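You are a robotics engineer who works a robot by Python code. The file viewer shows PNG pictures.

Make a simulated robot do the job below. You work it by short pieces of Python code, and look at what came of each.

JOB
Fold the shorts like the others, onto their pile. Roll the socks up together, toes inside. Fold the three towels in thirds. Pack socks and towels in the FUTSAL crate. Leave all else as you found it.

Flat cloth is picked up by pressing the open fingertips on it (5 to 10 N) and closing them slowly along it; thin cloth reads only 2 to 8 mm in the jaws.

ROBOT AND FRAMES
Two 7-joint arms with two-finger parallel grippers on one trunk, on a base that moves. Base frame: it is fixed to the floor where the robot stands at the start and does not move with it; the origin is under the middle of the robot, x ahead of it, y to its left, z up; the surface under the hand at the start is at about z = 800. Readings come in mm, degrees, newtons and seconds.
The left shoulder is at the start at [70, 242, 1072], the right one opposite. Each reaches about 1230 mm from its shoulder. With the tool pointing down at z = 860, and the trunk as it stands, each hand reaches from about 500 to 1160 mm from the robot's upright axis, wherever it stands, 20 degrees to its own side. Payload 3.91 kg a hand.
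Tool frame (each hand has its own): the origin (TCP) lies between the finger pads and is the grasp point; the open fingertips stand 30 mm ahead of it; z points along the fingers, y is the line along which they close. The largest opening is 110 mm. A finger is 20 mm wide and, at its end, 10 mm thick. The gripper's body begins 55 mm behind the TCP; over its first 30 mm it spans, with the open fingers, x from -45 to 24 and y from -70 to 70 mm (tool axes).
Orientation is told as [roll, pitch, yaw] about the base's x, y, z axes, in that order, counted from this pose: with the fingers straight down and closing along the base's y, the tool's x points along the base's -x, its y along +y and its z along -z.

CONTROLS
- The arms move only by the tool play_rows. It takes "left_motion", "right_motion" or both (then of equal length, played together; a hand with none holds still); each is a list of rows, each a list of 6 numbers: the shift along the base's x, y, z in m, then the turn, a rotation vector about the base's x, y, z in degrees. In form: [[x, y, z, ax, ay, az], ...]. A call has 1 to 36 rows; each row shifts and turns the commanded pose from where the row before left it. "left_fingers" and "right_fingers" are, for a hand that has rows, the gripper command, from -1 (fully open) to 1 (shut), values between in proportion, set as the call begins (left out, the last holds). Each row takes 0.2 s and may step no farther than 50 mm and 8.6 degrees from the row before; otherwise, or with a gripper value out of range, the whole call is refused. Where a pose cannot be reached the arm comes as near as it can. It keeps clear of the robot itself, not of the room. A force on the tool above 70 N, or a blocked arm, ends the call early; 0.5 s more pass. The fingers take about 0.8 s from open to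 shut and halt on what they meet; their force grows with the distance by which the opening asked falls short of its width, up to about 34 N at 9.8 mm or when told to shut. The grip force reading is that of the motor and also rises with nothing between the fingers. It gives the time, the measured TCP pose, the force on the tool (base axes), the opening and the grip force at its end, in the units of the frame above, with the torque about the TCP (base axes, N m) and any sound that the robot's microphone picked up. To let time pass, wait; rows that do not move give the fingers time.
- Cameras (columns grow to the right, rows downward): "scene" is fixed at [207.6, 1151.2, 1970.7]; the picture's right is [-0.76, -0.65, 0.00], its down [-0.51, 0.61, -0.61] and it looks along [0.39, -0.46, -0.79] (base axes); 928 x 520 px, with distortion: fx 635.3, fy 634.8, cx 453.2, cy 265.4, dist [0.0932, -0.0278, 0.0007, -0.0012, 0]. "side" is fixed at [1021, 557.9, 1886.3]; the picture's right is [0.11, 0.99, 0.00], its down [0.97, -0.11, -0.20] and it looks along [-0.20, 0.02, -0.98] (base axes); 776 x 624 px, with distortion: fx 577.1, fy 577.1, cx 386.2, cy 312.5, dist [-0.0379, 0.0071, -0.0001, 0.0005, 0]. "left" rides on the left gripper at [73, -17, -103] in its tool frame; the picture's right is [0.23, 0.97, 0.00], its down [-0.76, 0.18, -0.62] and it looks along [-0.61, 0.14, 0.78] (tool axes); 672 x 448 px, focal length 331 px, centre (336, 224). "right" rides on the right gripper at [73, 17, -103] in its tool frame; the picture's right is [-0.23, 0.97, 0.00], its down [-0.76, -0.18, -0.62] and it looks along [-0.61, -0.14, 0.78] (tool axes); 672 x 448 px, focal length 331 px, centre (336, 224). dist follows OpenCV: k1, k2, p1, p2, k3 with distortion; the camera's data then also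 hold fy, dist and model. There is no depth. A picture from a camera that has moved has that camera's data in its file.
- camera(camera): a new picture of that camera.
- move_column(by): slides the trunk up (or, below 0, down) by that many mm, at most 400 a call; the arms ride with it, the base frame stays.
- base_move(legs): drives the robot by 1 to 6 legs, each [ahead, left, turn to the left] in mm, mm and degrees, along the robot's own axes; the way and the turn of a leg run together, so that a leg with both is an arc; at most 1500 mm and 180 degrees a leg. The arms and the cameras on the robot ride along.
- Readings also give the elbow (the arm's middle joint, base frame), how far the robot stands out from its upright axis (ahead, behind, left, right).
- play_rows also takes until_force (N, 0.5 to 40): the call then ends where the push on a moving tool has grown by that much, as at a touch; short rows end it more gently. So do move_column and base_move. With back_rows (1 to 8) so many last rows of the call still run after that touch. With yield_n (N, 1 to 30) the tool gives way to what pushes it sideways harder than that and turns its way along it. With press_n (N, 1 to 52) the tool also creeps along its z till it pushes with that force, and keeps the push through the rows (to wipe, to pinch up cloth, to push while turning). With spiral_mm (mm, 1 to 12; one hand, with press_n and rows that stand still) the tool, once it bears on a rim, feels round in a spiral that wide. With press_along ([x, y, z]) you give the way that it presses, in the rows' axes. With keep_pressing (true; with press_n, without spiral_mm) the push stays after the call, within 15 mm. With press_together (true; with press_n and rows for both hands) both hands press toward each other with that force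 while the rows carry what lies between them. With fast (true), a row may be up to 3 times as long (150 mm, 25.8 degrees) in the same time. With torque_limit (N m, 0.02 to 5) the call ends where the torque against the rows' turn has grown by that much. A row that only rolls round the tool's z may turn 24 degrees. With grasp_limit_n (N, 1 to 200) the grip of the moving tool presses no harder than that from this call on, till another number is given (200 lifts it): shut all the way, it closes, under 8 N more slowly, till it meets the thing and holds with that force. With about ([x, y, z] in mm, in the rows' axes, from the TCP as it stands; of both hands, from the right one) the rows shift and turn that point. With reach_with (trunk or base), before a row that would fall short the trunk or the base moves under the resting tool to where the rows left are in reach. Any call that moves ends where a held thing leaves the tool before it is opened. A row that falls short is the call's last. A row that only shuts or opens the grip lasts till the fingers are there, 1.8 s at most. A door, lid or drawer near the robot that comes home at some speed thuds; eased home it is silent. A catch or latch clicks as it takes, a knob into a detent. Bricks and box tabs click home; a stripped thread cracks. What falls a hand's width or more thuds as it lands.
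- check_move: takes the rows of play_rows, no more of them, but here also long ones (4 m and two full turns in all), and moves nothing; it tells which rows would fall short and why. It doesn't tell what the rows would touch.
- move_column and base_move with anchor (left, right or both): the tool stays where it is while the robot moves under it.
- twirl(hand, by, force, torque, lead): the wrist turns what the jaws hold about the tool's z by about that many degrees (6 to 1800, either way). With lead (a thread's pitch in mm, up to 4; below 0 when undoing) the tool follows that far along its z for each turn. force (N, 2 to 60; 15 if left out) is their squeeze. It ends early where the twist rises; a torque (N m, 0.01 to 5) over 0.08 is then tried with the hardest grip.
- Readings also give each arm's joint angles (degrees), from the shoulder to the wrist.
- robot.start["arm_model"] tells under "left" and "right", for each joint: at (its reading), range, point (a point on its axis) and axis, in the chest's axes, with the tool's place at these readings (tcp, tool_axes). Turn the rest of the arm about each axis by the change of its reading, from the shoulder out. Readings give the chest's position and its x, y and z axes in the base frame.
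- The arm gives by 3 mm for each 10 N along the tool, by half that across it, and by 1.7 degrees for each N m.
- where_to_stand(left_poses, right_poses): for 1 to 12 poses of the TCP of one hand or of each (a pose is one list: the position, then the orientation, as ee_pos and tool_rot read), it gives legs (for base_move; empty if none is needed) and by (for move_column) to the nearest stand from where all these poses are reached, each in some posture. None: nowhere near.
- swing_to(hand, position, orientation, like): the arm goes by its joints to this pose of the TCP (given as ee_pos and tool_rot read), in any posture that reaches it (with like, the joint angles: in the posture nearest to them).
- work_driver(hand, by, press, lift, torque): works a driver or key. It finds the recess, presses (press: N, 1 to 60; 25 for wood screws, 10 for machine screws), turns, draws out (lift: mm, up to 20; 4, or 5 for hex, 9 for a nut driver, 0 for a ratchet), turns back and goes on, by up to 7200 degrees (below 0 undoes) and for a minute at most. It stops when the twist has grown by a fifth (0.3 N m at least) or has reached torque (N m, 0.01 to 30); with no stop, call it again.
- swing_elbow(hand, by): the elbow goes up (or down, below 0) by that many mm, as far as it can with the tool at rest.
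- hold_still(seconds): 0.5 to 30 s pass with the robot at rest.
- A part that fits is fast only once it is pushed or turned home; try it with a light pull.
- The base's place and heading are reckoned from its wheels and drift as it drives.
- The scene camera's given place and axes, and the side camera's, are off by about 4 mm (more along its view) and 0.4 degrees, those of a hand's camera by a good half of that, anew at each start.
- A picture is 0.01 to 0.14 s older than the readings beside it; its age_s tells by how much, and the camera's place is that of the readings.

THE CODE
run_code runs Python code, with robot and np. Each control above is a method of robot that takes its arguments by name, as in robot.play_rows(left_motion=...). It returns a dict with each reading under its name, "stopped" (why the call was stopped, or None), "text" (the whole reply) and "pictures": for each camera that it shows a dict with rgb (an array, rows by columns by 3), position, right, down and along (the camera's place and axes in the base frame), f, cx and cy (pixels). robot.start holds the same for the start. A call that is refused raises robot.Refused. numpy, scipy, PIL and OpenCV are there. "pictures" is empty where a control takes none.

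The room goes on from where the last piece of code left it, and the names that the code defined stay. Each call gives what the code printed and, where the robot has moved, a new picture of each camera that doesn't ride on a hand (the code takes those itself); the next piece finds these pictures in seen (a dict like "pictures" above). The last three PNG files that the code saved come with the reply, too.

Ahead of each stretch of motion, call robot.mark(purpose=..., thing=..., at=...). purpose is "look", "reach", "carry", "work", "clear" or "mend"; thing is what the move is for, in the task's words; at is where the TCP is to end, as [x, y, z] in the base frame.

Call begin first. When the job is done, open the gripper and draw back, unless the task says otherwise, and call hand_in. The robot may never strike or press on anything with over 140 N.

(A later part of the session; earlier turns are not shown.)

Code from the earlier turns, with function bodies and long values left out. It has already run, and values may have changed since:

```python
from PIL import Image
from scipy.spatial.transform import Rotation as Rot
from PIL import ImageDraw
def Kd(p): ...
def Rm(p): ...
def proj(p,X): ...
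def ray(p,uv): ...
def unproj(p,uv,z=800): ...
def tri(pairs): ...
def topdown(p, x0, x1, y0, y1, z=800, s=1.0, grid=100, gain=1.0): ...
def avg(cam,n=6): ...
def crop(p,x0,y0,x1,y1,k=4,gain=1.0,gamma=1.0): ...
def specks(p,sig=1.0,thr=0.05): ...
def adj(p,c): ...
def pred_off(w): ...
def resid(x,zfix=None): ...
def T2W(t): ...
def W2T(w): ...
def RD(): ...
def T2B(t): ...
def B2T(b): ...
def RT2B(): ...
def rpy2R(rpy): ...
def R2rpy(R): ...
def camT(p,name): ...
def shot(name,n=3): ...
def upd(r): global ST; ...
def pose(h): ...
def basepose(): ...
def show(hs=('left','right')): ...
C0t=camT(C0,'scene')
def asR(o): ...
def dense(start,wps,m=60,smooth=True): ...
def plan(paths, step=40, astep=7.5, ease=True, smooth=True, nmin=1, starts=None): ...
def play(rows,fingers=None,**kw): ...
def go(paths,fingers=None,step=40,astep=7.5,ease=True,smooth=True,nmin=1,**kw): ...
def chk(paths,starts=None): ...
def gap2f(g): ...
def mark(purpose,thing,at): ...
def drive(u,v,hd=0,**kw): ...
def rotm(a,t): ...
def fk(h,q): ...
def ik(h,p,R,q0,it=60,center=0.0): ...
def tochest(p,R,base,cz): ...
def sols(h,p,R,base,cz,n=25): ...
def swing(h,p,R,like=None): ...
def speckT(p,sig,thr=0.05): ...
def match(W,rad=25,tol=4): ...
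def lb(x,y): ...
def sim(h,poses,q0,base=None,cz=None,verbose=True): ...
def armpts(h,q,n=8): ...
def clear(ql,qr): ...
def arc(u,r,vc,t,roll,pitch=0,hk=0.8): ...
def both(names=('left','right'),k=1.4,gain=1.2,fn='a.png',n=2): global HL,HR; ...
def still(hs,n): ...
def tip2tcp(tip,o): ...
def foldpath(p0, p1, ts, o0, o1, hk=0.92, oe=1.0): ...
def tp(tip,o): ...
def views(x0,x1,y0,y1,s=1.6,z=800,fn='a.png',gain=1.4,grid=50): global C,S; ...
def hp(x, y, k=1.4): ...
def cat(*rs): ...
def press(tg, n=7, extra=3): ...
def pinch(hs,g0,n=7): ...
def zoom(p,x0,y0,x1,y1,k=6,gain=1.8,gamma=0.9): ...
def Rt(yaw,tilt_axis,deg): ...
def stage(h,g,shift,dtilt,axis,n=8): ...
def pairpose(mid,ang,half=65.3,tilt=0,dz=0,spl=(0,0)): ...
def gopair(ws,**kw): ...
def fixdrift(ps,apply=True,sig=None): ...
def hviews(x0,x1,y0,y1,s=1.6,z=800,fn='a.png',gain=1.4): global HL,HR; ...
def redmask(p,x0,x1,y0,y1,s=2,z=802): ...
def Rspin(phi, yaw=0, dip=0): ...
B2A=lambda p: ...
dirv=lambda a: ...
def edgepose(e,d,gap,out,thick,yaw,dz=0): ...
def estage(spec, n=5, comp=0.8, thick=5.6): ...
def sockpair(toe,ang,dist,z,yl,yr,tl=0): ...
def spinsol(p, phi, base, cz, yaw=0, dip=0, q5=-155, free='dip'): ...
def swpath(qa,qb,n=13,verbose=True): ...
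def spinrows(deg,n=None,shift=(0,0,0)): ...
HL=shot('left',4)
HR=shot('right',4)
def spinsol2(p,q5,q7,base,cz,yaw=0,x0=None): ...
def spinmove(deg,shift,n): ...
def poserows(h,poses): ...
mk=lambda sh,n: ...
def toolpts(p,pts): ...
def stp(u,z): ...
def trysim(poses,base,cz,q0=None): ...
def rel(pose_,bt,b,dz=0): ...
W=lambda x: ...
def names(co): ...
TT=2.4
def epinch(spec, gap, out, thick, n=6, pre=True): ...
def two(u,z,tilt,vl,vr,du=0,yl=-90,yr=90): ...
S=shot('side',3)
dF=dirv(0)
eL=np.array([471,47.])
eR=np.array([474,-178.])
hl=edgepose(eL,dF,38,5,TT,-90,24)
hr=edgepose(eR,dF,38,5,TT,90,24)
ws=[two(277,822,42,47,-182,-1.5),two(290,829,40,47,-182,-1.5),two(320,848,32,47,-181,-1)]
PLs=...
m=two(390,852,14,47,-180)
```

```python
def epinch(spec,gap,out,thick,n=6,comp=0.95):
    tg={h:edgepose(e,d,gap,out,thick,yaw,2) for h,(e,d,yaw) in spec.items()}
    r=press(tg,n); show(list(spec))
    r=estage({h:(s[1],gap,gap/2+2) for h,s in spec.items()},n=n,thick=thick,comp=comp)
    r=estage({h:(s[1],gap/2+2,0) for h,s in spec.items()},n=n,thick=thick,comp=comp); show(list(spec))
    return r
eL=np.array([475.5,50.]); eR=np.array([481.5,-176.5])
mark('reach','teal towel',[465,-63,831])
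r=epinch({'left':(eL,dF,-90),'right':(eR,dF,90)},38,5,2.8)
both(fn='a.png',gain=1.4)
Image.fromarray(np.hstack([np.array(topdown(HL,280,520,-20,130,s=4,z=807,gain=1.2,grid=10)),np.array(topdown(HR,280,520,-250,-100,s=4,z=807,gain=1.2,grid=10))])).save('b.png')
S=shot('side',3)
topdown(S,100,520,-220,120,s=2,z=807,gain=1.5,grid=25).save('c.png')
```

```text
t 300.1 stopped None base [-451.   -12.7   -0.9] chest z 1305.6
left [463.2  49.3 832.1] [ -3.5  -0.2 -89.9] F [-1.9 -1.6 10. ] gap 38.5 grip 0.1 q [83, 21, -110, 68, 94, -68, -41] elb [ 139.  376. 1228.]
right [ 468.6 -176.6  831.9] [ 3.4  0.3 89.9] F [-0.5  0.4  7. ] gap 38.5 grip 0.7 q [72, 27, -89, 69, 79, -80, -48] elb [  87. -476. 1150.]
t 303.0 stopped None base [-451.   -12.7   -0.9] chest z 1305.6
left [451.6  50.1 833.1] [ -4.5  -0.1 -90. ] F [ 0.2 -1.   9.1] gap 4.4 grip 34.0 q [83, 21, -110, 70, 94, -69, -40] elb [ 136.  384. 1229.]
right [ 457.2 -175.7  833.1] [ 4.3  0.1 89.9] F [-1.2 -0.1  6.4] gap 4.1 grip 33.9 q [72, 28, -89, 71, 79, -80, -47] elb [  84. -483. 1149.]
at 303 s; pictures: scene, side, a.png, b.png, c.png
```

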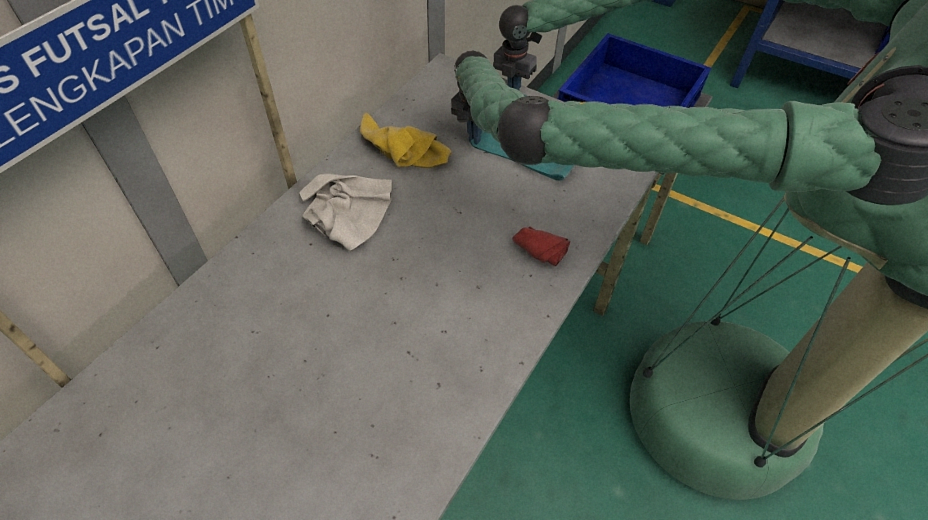

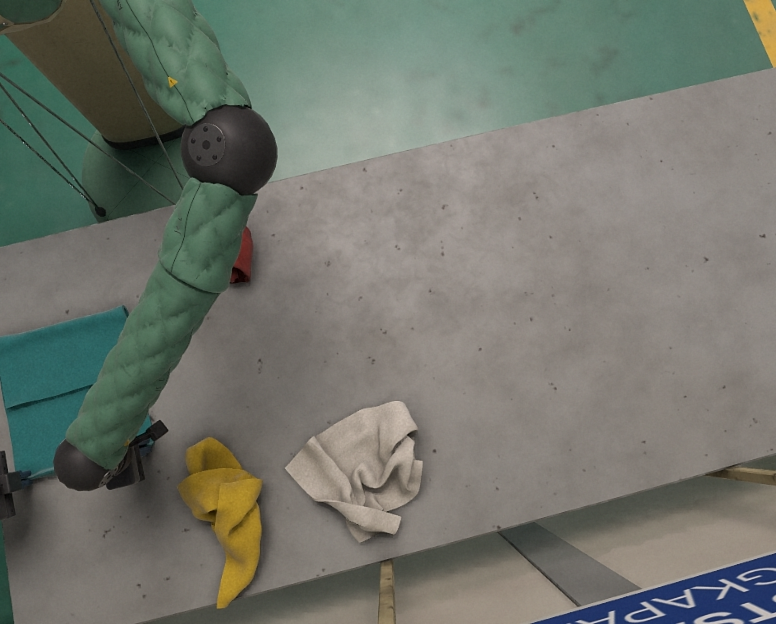

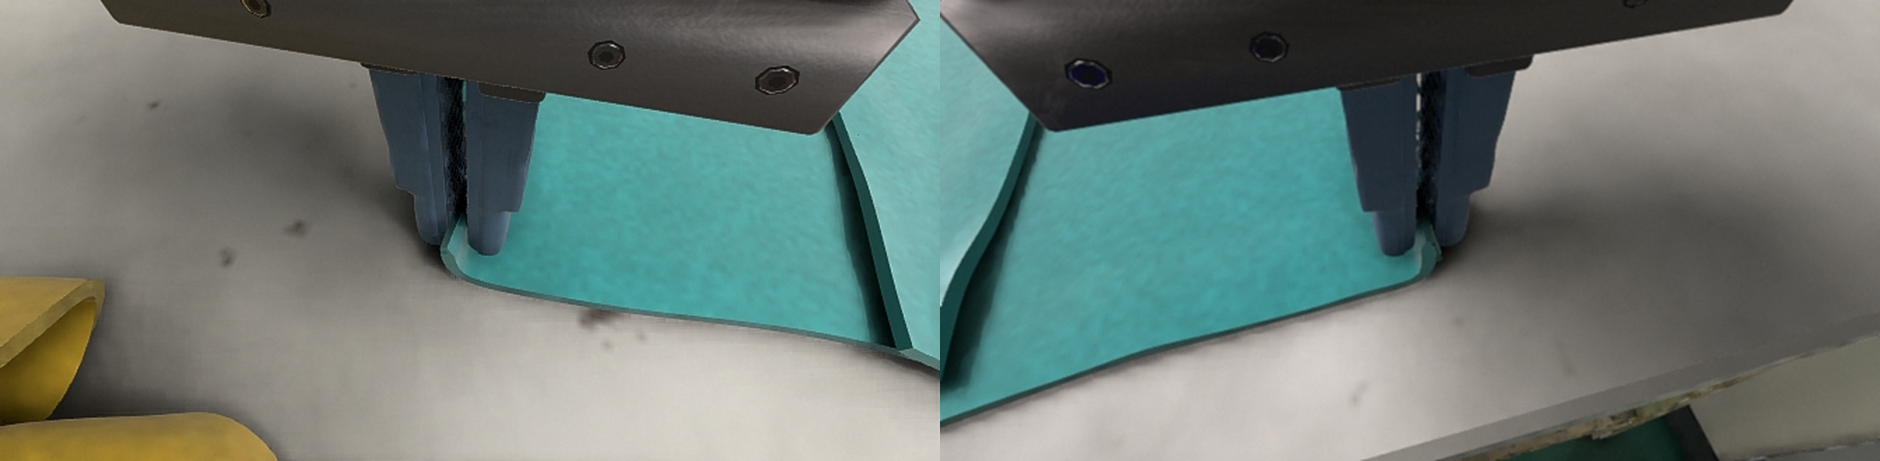

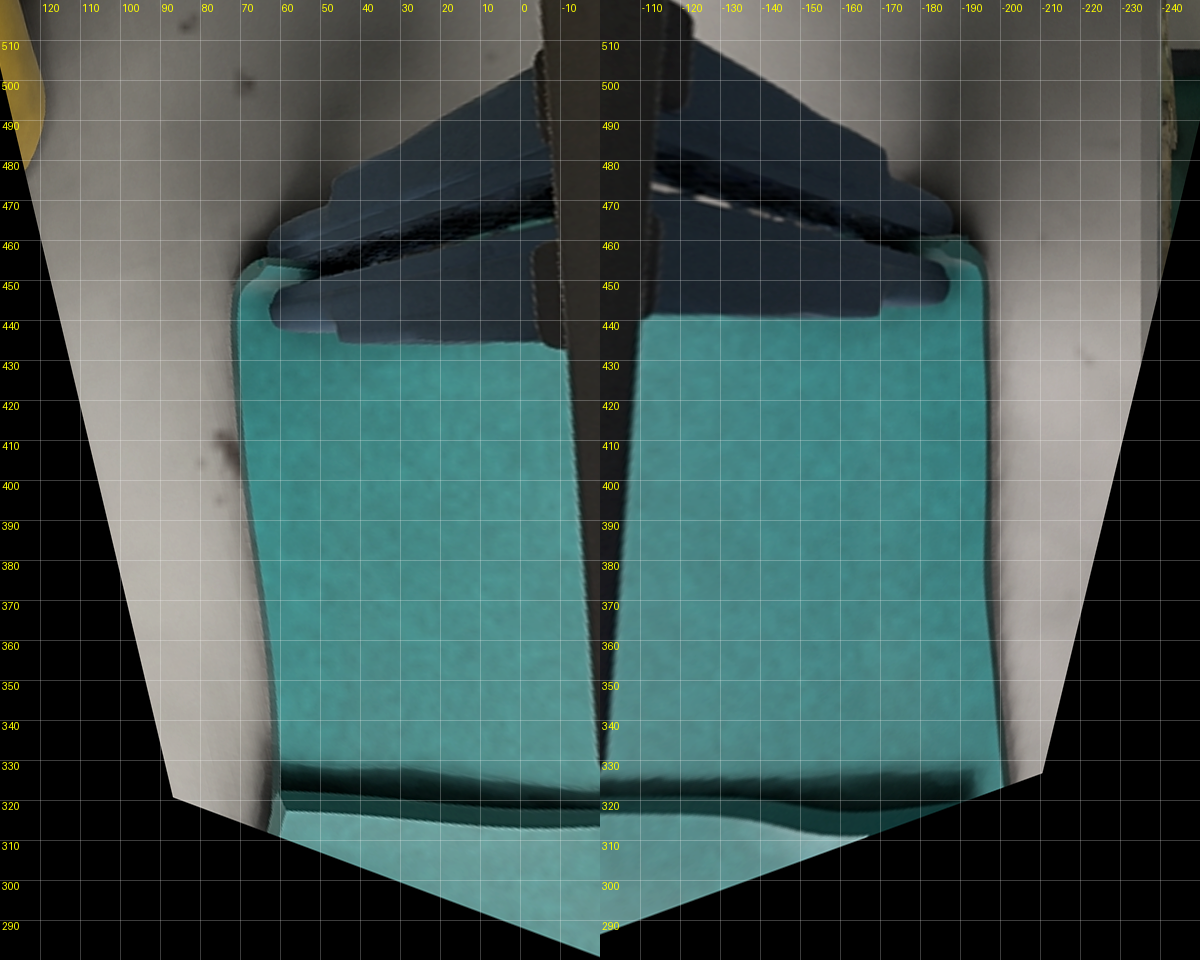

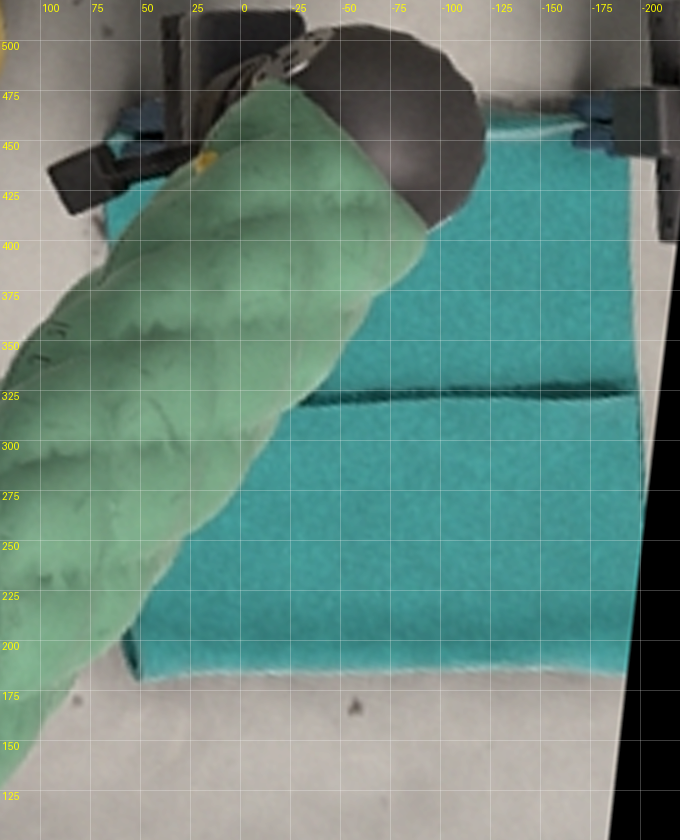

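```python
ws=[two(428,842,-5,49.5,-176.5,-2.5),two(378,890,-12,48.5,-177.5,-2),two(326,905,-22,47.5,-178.5,0),two(270,868,-34,46,-180,1.5),two(228,825,-42,45,-181,2)]
c=chk({'left':[w[0] for w in ws],'right':[w[1] for w in ws]})
if c['text'].startswith('every'):
    mark('work','teal towel',(ws[-1][0][0]+ws[-1][1][0])/2)
    r=gopair(ws,step=28,astep=6); show(['left','right'])
both(fn='a.png',gain=1.4)
S=shot('side',3)
topdown(S,100,520,-220,120,s=2,z=808,gain=1.5,grid=25).save('b.png')
```

```text
every row is in reach
t 306.9 stopped None base [-451.   -12.7   -0.9] chest z 1303.8
left [209.   44.4 844.4] [ 42.2   0.3 -90.1] F [ 0.3 -0.6  0.4] gap 4.1 grip 33.2 q [83, 33, -122, 121, 20, -76, 23] elb [  93.  486. 1226.]
right [ 205.7 -181.9  845.4] [-42.1   0.1  89.9] F [-1.   1.   0.1] gap 4.1 grip 34.0 q [61, 49, -97, 124, 14, -74, 0] elb [ -57. -648. 1117.]
at 307 s; pictures: scene, side, a.png, b.png
```

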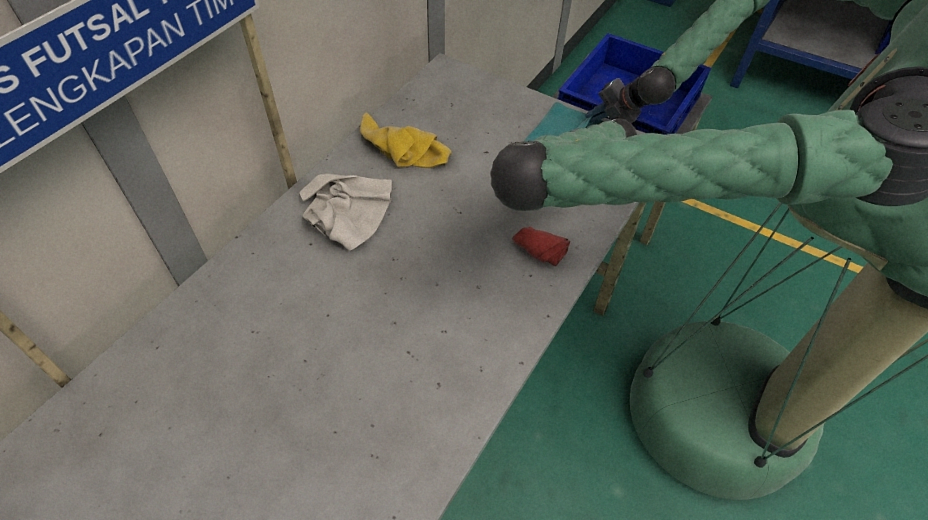

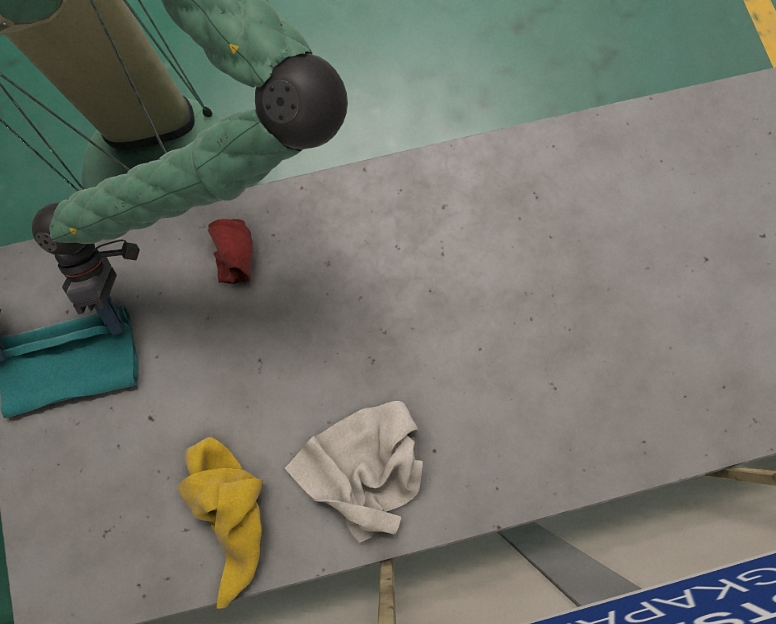

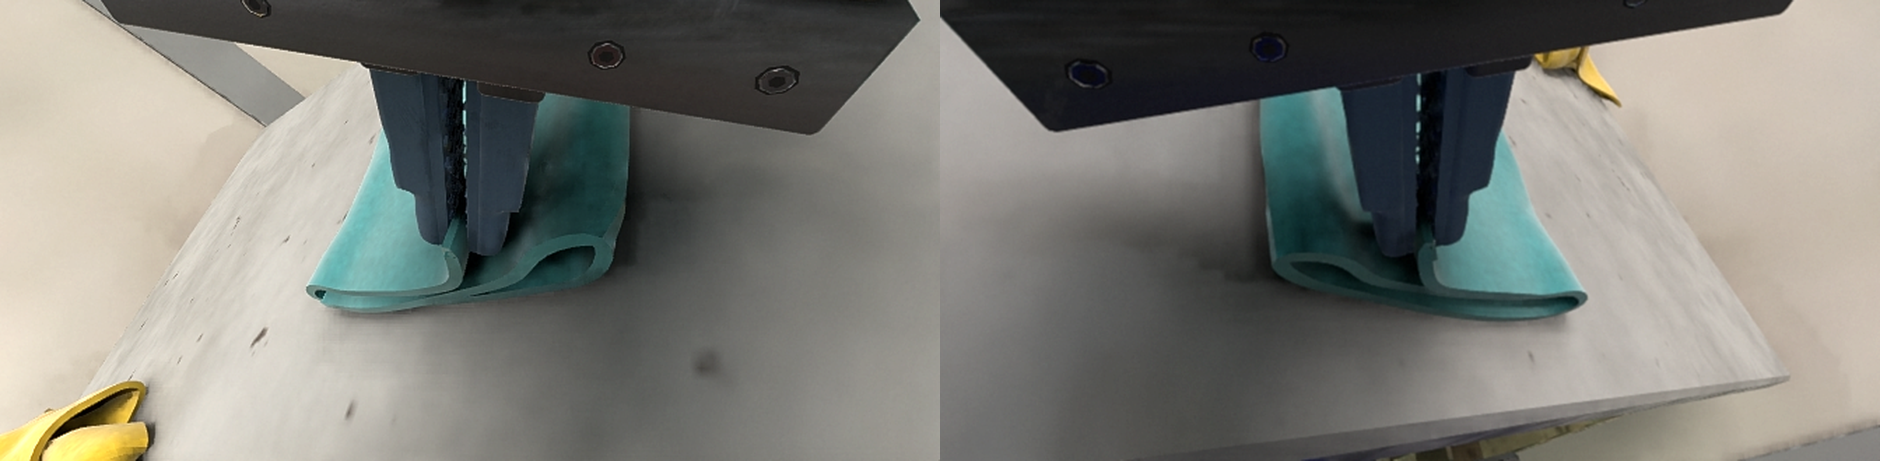

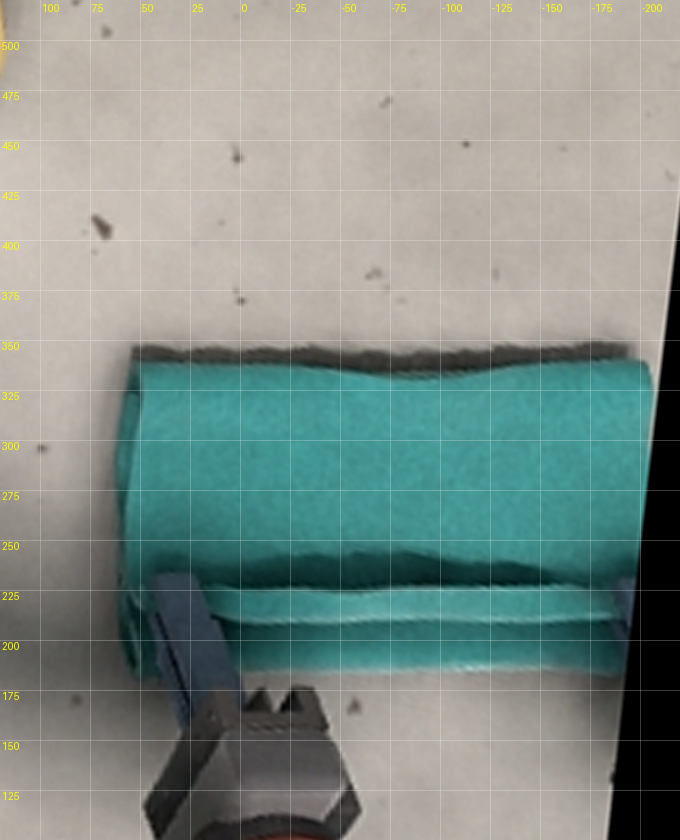

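```python
mark('clear','teal towel',[170,-68,900])
PLs=[two(226,829,-42,45,-181,2),two(220,836,-42,45,-181,2),two(208,845,-39,45,-181,2),two(192,860,-33,45,-181,2)]
r=play({'left':poserows('left',[w[0] for w in PLs]),'right':poserows('right',[w[1] for w in PLs])},{'left':gap2f(38),'right':gap2f(38)})
both(fn='c.png',gain=1.4)
# hover poses, given for the next stand
BT=np.array([-330,130,0.]); b=basepose()
hL=tp([560,330,1080],[0,0,-70]); hR=tp([470,40,1060],[0,0,50])
tl=rel(hL,BT,b,0); tr=rel(hR,BT,b,0); print(tl[0],tr[0])
m=two(230,950,-15,80,-165)
c=chk({'left':[m[0],tl],'right':[m[1],tr]})
mark('reach','yellow towel',[552,172,870])
r=go({'left':[m[0],tl],'right':[m[1],tr]},step=45,astep=8); show(['left','right'])
S=shot('side',3)
topdown(S,100,420,-220,120,s=2.5,z=810,gain=1.5,grid=25).save('b.png')
```

```text
[ 442.16690326  172.70534826 1110.        ] [ 347.44276024 -115.78613641 1090.        ]
every row is in reach
t 311.5 stopped None base [-451.   -12.7   -0.9] chest z 1304.2
left [ 442.5  173.7 1109.8] [  0.    0.1 -70.5] F [ 0.5 -0.4 -0.1] gap 38.1 grip 0.0 q [102, 37, -107, 87, 99, -80, -22] elb [  73.  518. 1386.]
right [ 348.2 -115.8 1089.1] [-0.1  0.  49.4] F [ 0.1  0.2 -0.4] gap 38.1 grip 0.1 q [81, 34, -79, 99, 83, -96, 13] elb [  74. -541. 1236.]
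at 312 s; pictures: scene, side, c.png, b.png
```

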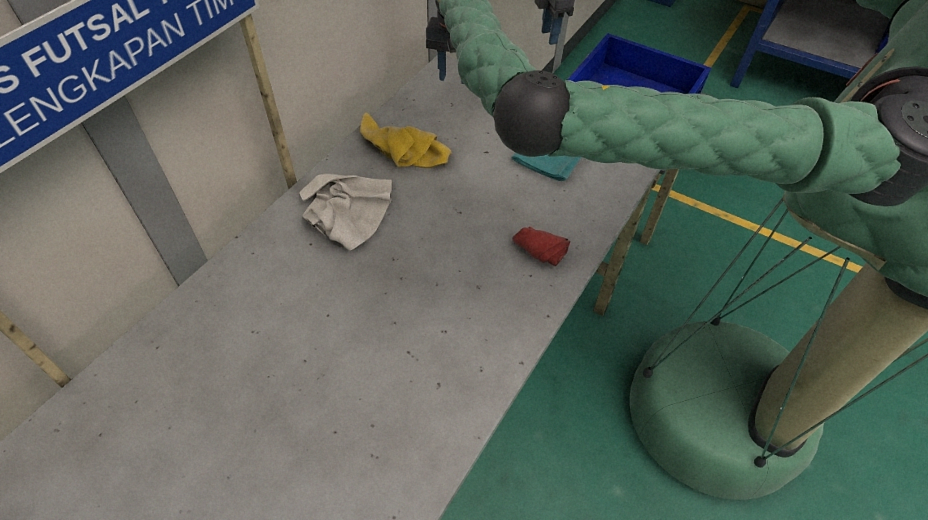

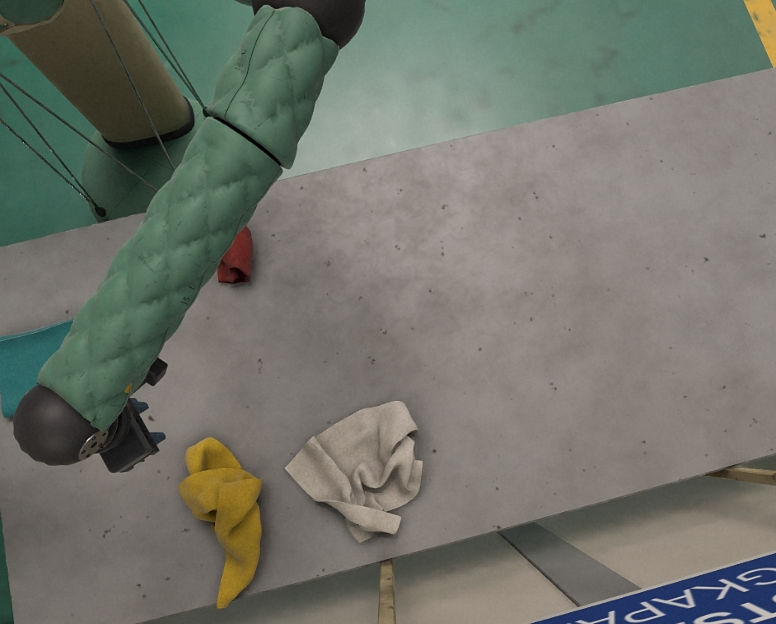

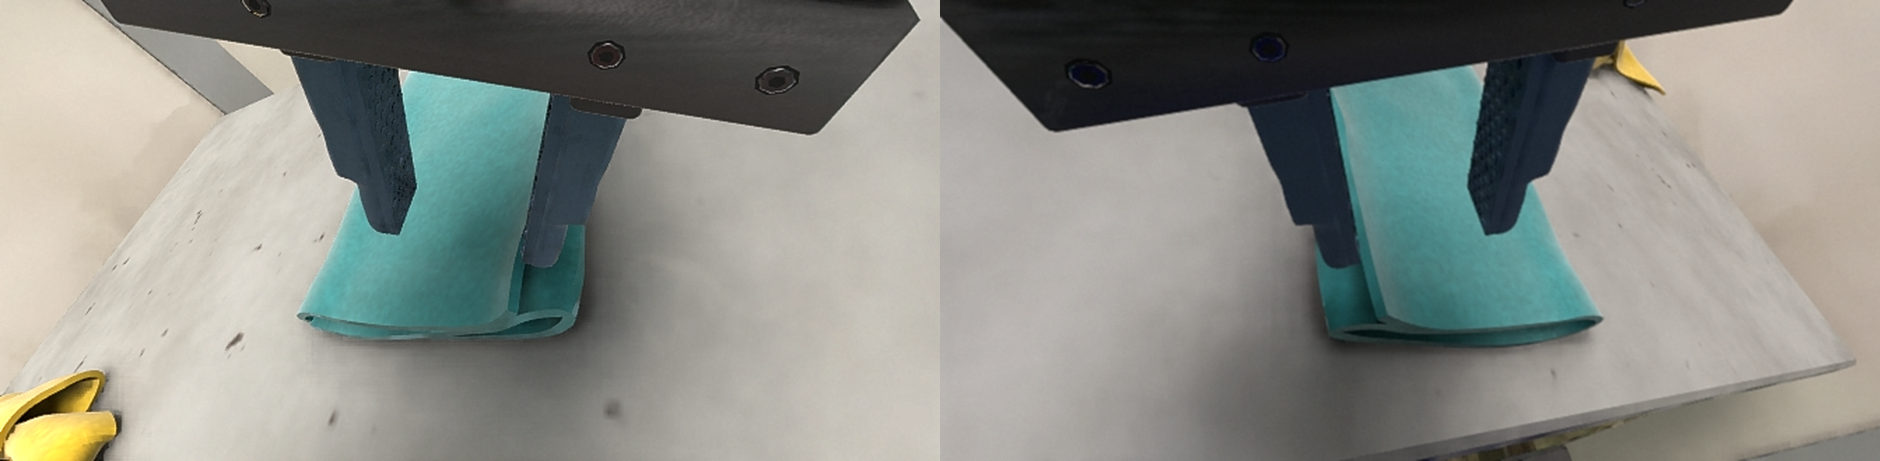

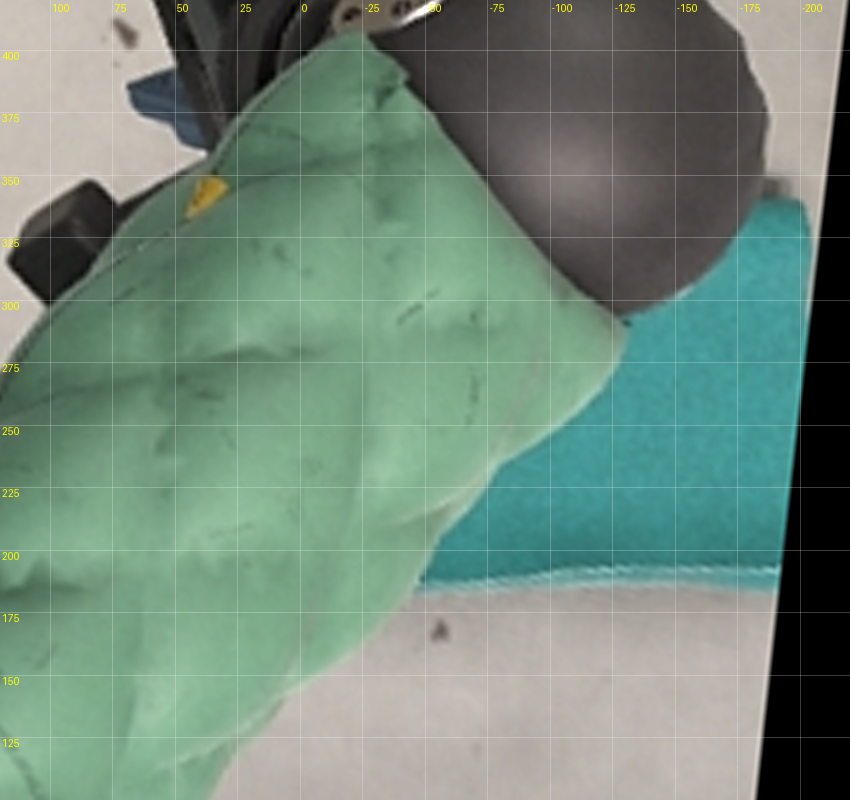

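```python
both(fn='c.png',gain=1.2,k=1.3); HL1,HR1=HL,HR
mark('reach','yellow towel',[552,172,870])
r=drive(-330,130,0); print(r['stopped'])
r=upd(robot.move_column(by=-90))
both(fn='a.png',k=1.3); fixdrift([HL,HR]); show(['left','right']); both(fn='a.png',k=1.4); HL2,HR2=HL,HR
def zoomat(p,pt,half=110,k=4,gain=1.15):
    u=proj(p,np.array([pt],float))[0]; x0,y0=int(u[0]-half),int(u[1]-half)
    im=Image.fromarray(np.clip(p['rgb'].astype(float)*gain,0,255).astype(np.uint8)).crop((x0,y0,x0+2*half,y0+2*half)).resize((2*half*k,2*half*k),Image.BICUBIC)
    return im,(x0,y0)
Image.fromarray(np.hstack([np.array(zoomat(p,[610,165,830],150,3)[0].rotate(180)) for p in (HL,HR)])).save('b.png')
```

```text
None
drift fix [3.36 2.4  0.06] 28 med res 0.89
t 315.5 stopped None base [-3.255e+02  1.281e+02 -2.000e-01] chest z 1216.2
left [ 562.6  331.5 1020.5] [  0.    0.1 -69.7] F [-0.  -0.3  0.1] gap 38.1 grip 0.1 q [102, 37, -107, 87, 99, -80, -22] elb [ 189.  671. 1296.]
right [ 472.6   40.3 1000.3] [-0.1  0.  50.2] F [-0.1  0.3 -0.3] gap 38.1 grip 0.1 q [81, 34, -79, 99, 82, -96, 13] elb [ 206. -389. 1147.]
at 316 s; pictures: scene, side, c.png, a.png, b.png
```

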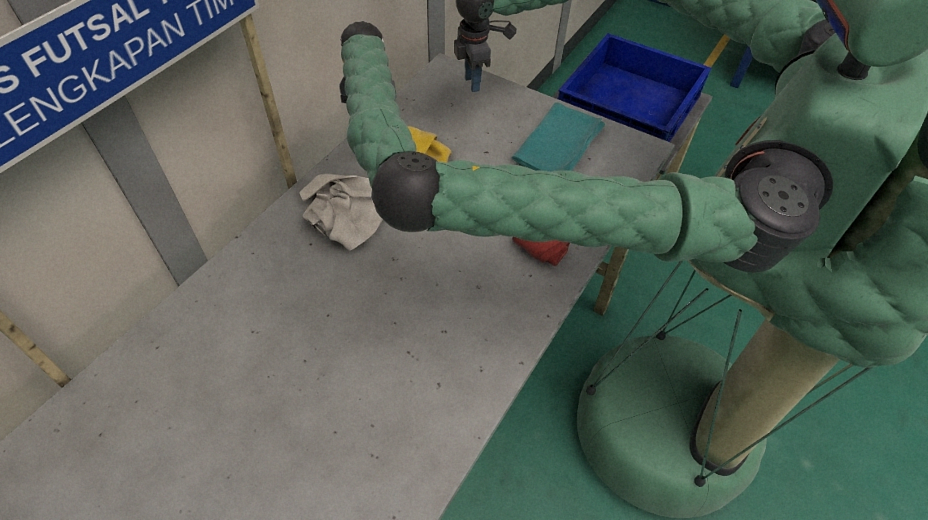

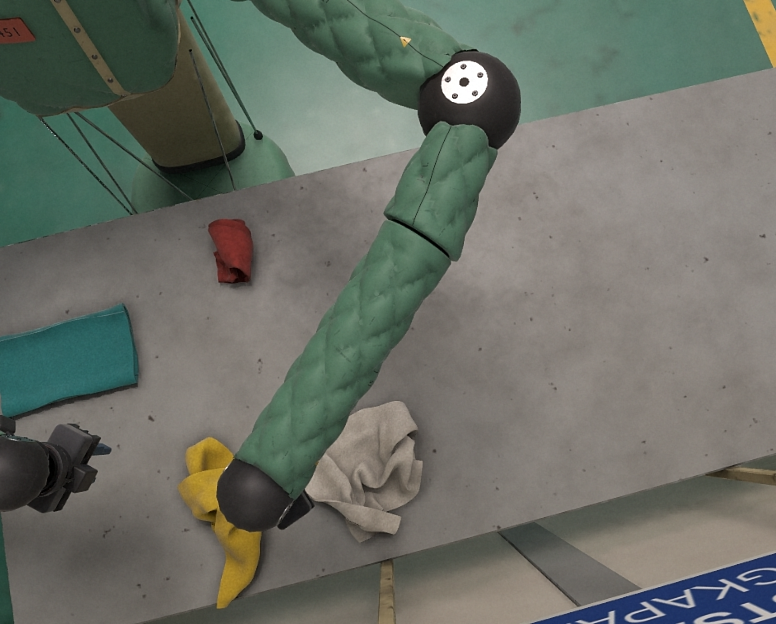

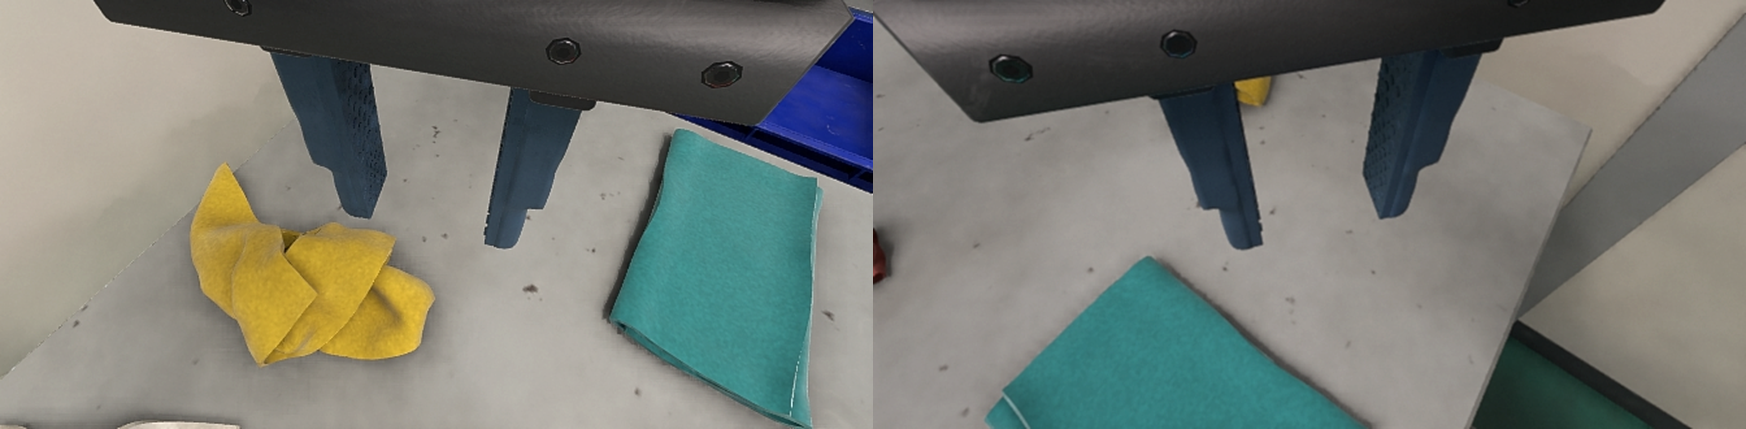

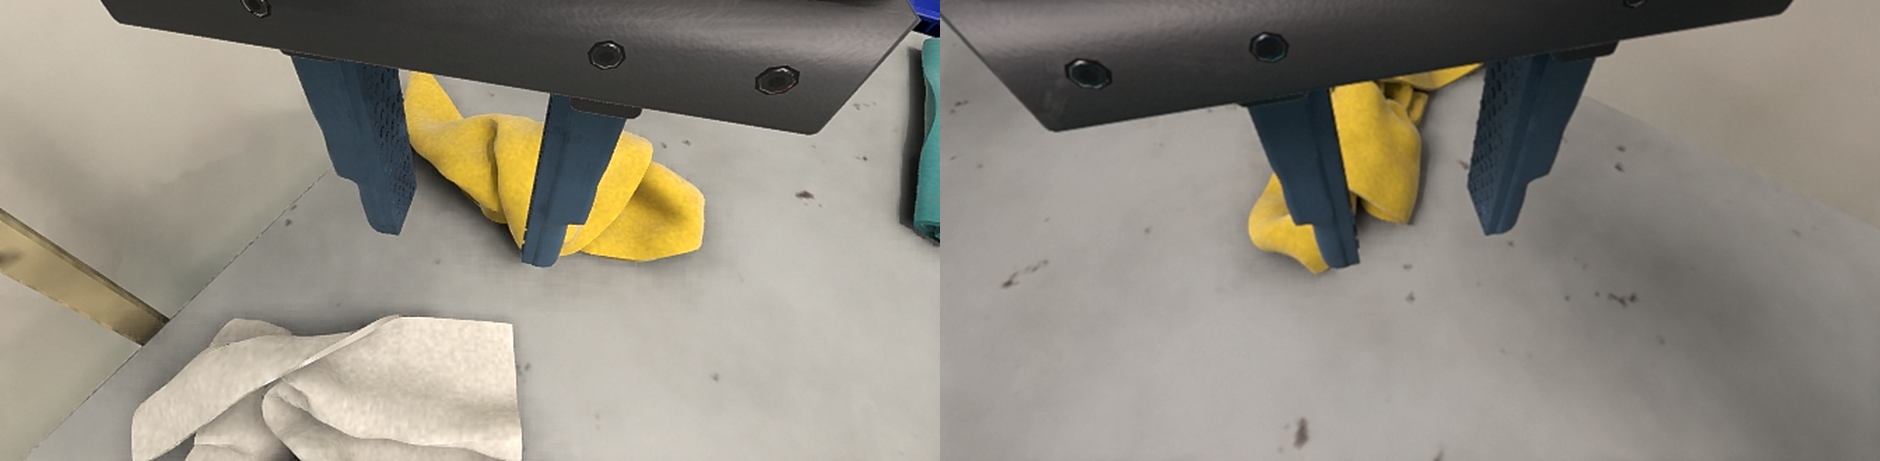

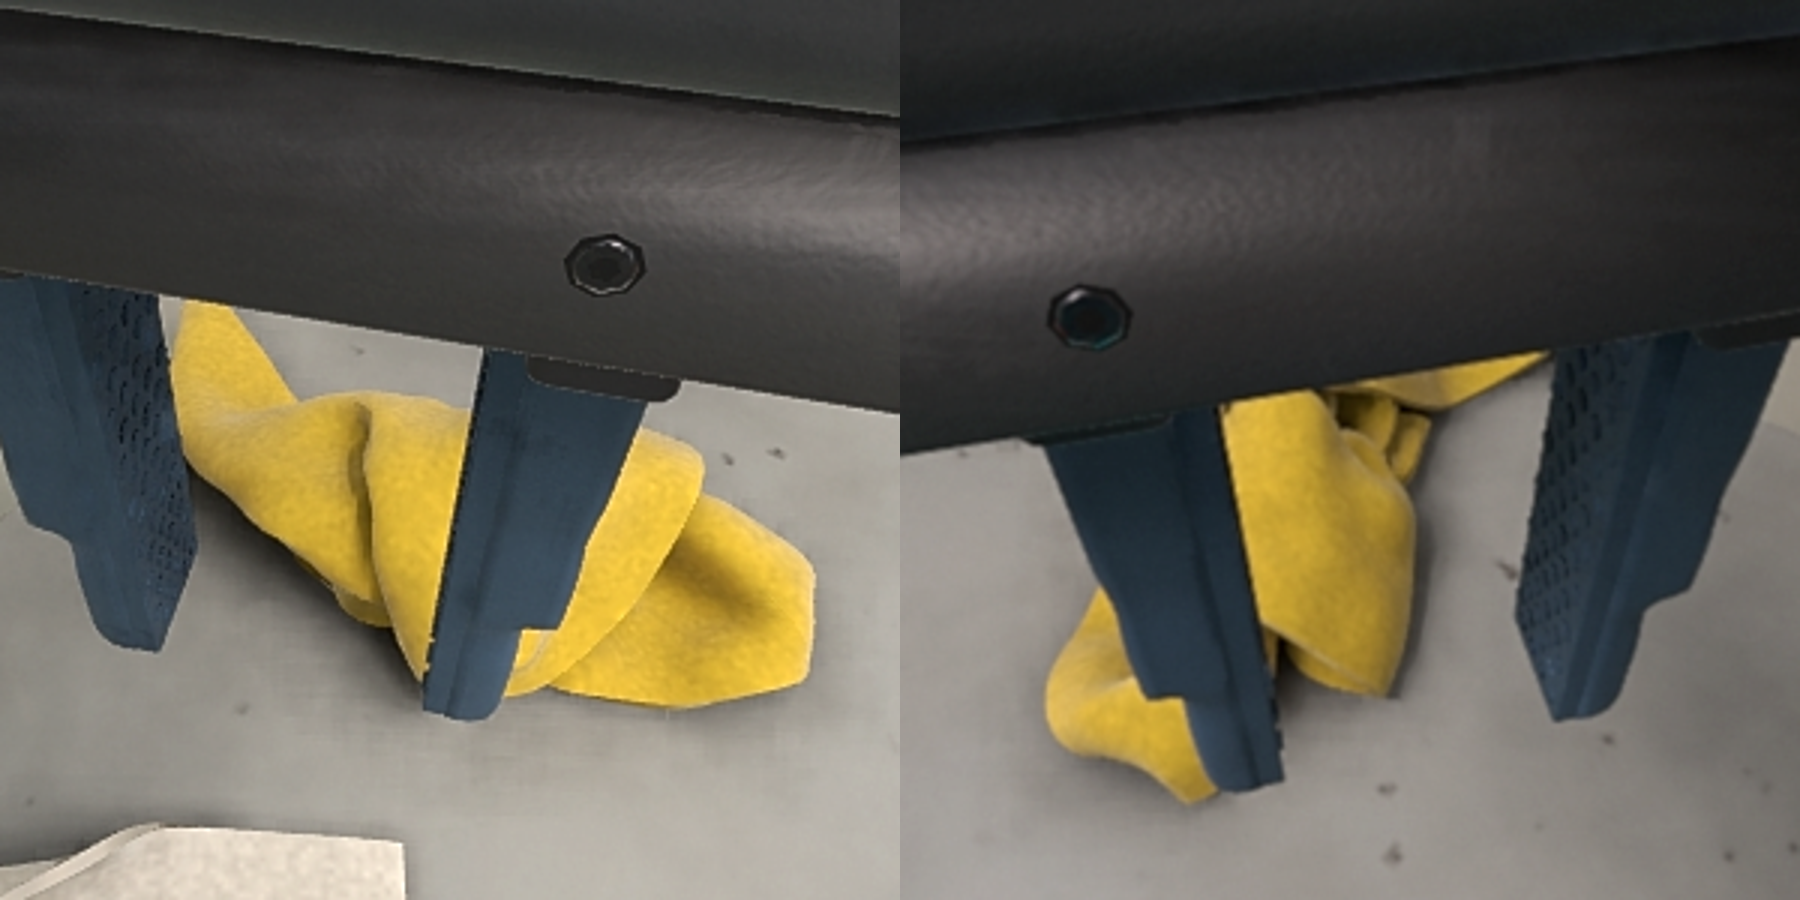

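```python
def gridcrop(p,pt,half=100,k=5,gain=1.15,rot=False,step=20,gamma=1.0):
    u=proj(p,np.array([pt],float))[0]; x0,y0=int(u[0]-half),int(u[1]-half)
    a=np.clip(255*(p['rgb'].astype(float)/255*gain)**gamma,0,255).astype(np.uint8)
    im=Image.fromarray(a).crop((x0,y0,x0+2*half,y0+2*half)).resize((2*half*k,2*half*k),Image.BICUBIC)
    if rot: im=im.rotate(180)
    d=ImageDraw.Draw(im,'RGBA'); N=2*half*k
    f=lambda t,t0:(N-(t-t0+.5)*k) if rot else (t-t0+.5)*k
    for x_ in range((x0//step+1)*step,x0+2*half,step):
        d.line([(f(x_,x0),0),(f(x_,x0),N)],fill=(0,0,255,50)); d.text((f(x_,x0)+2,2),str(x_),fill=(255,0,0,255))
    for y_ in range((y0//step+1)*step,y0+2*half,step):
        d.line([(0,f(y_,y0)),(N,f(y_,y0))],fill=(0,0,255,50)); d.text((2,f(y_,y0)+2),str(y_),fill=(255,0,0,255))
    return im
gridcrop(HL1,[600,170,830],105,6,1.1,True,10,1.5).save('a.png')
S0=camT(robot.start['pictures']['side'],'side') if 'name' not in robot.start['pictures']['side'] else None
Image.fromarray(np.hstack([np.array(gridcrop(C0t,[610,165,830],55,8,1.3,False,10,1.4)),np.array(gridcrop(shot('side',4),[610,165,830],110,4,1.3,False,10,1.4))])).save('b.png')
```

```text
at 316 s; pictures: a.png, b.png
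```

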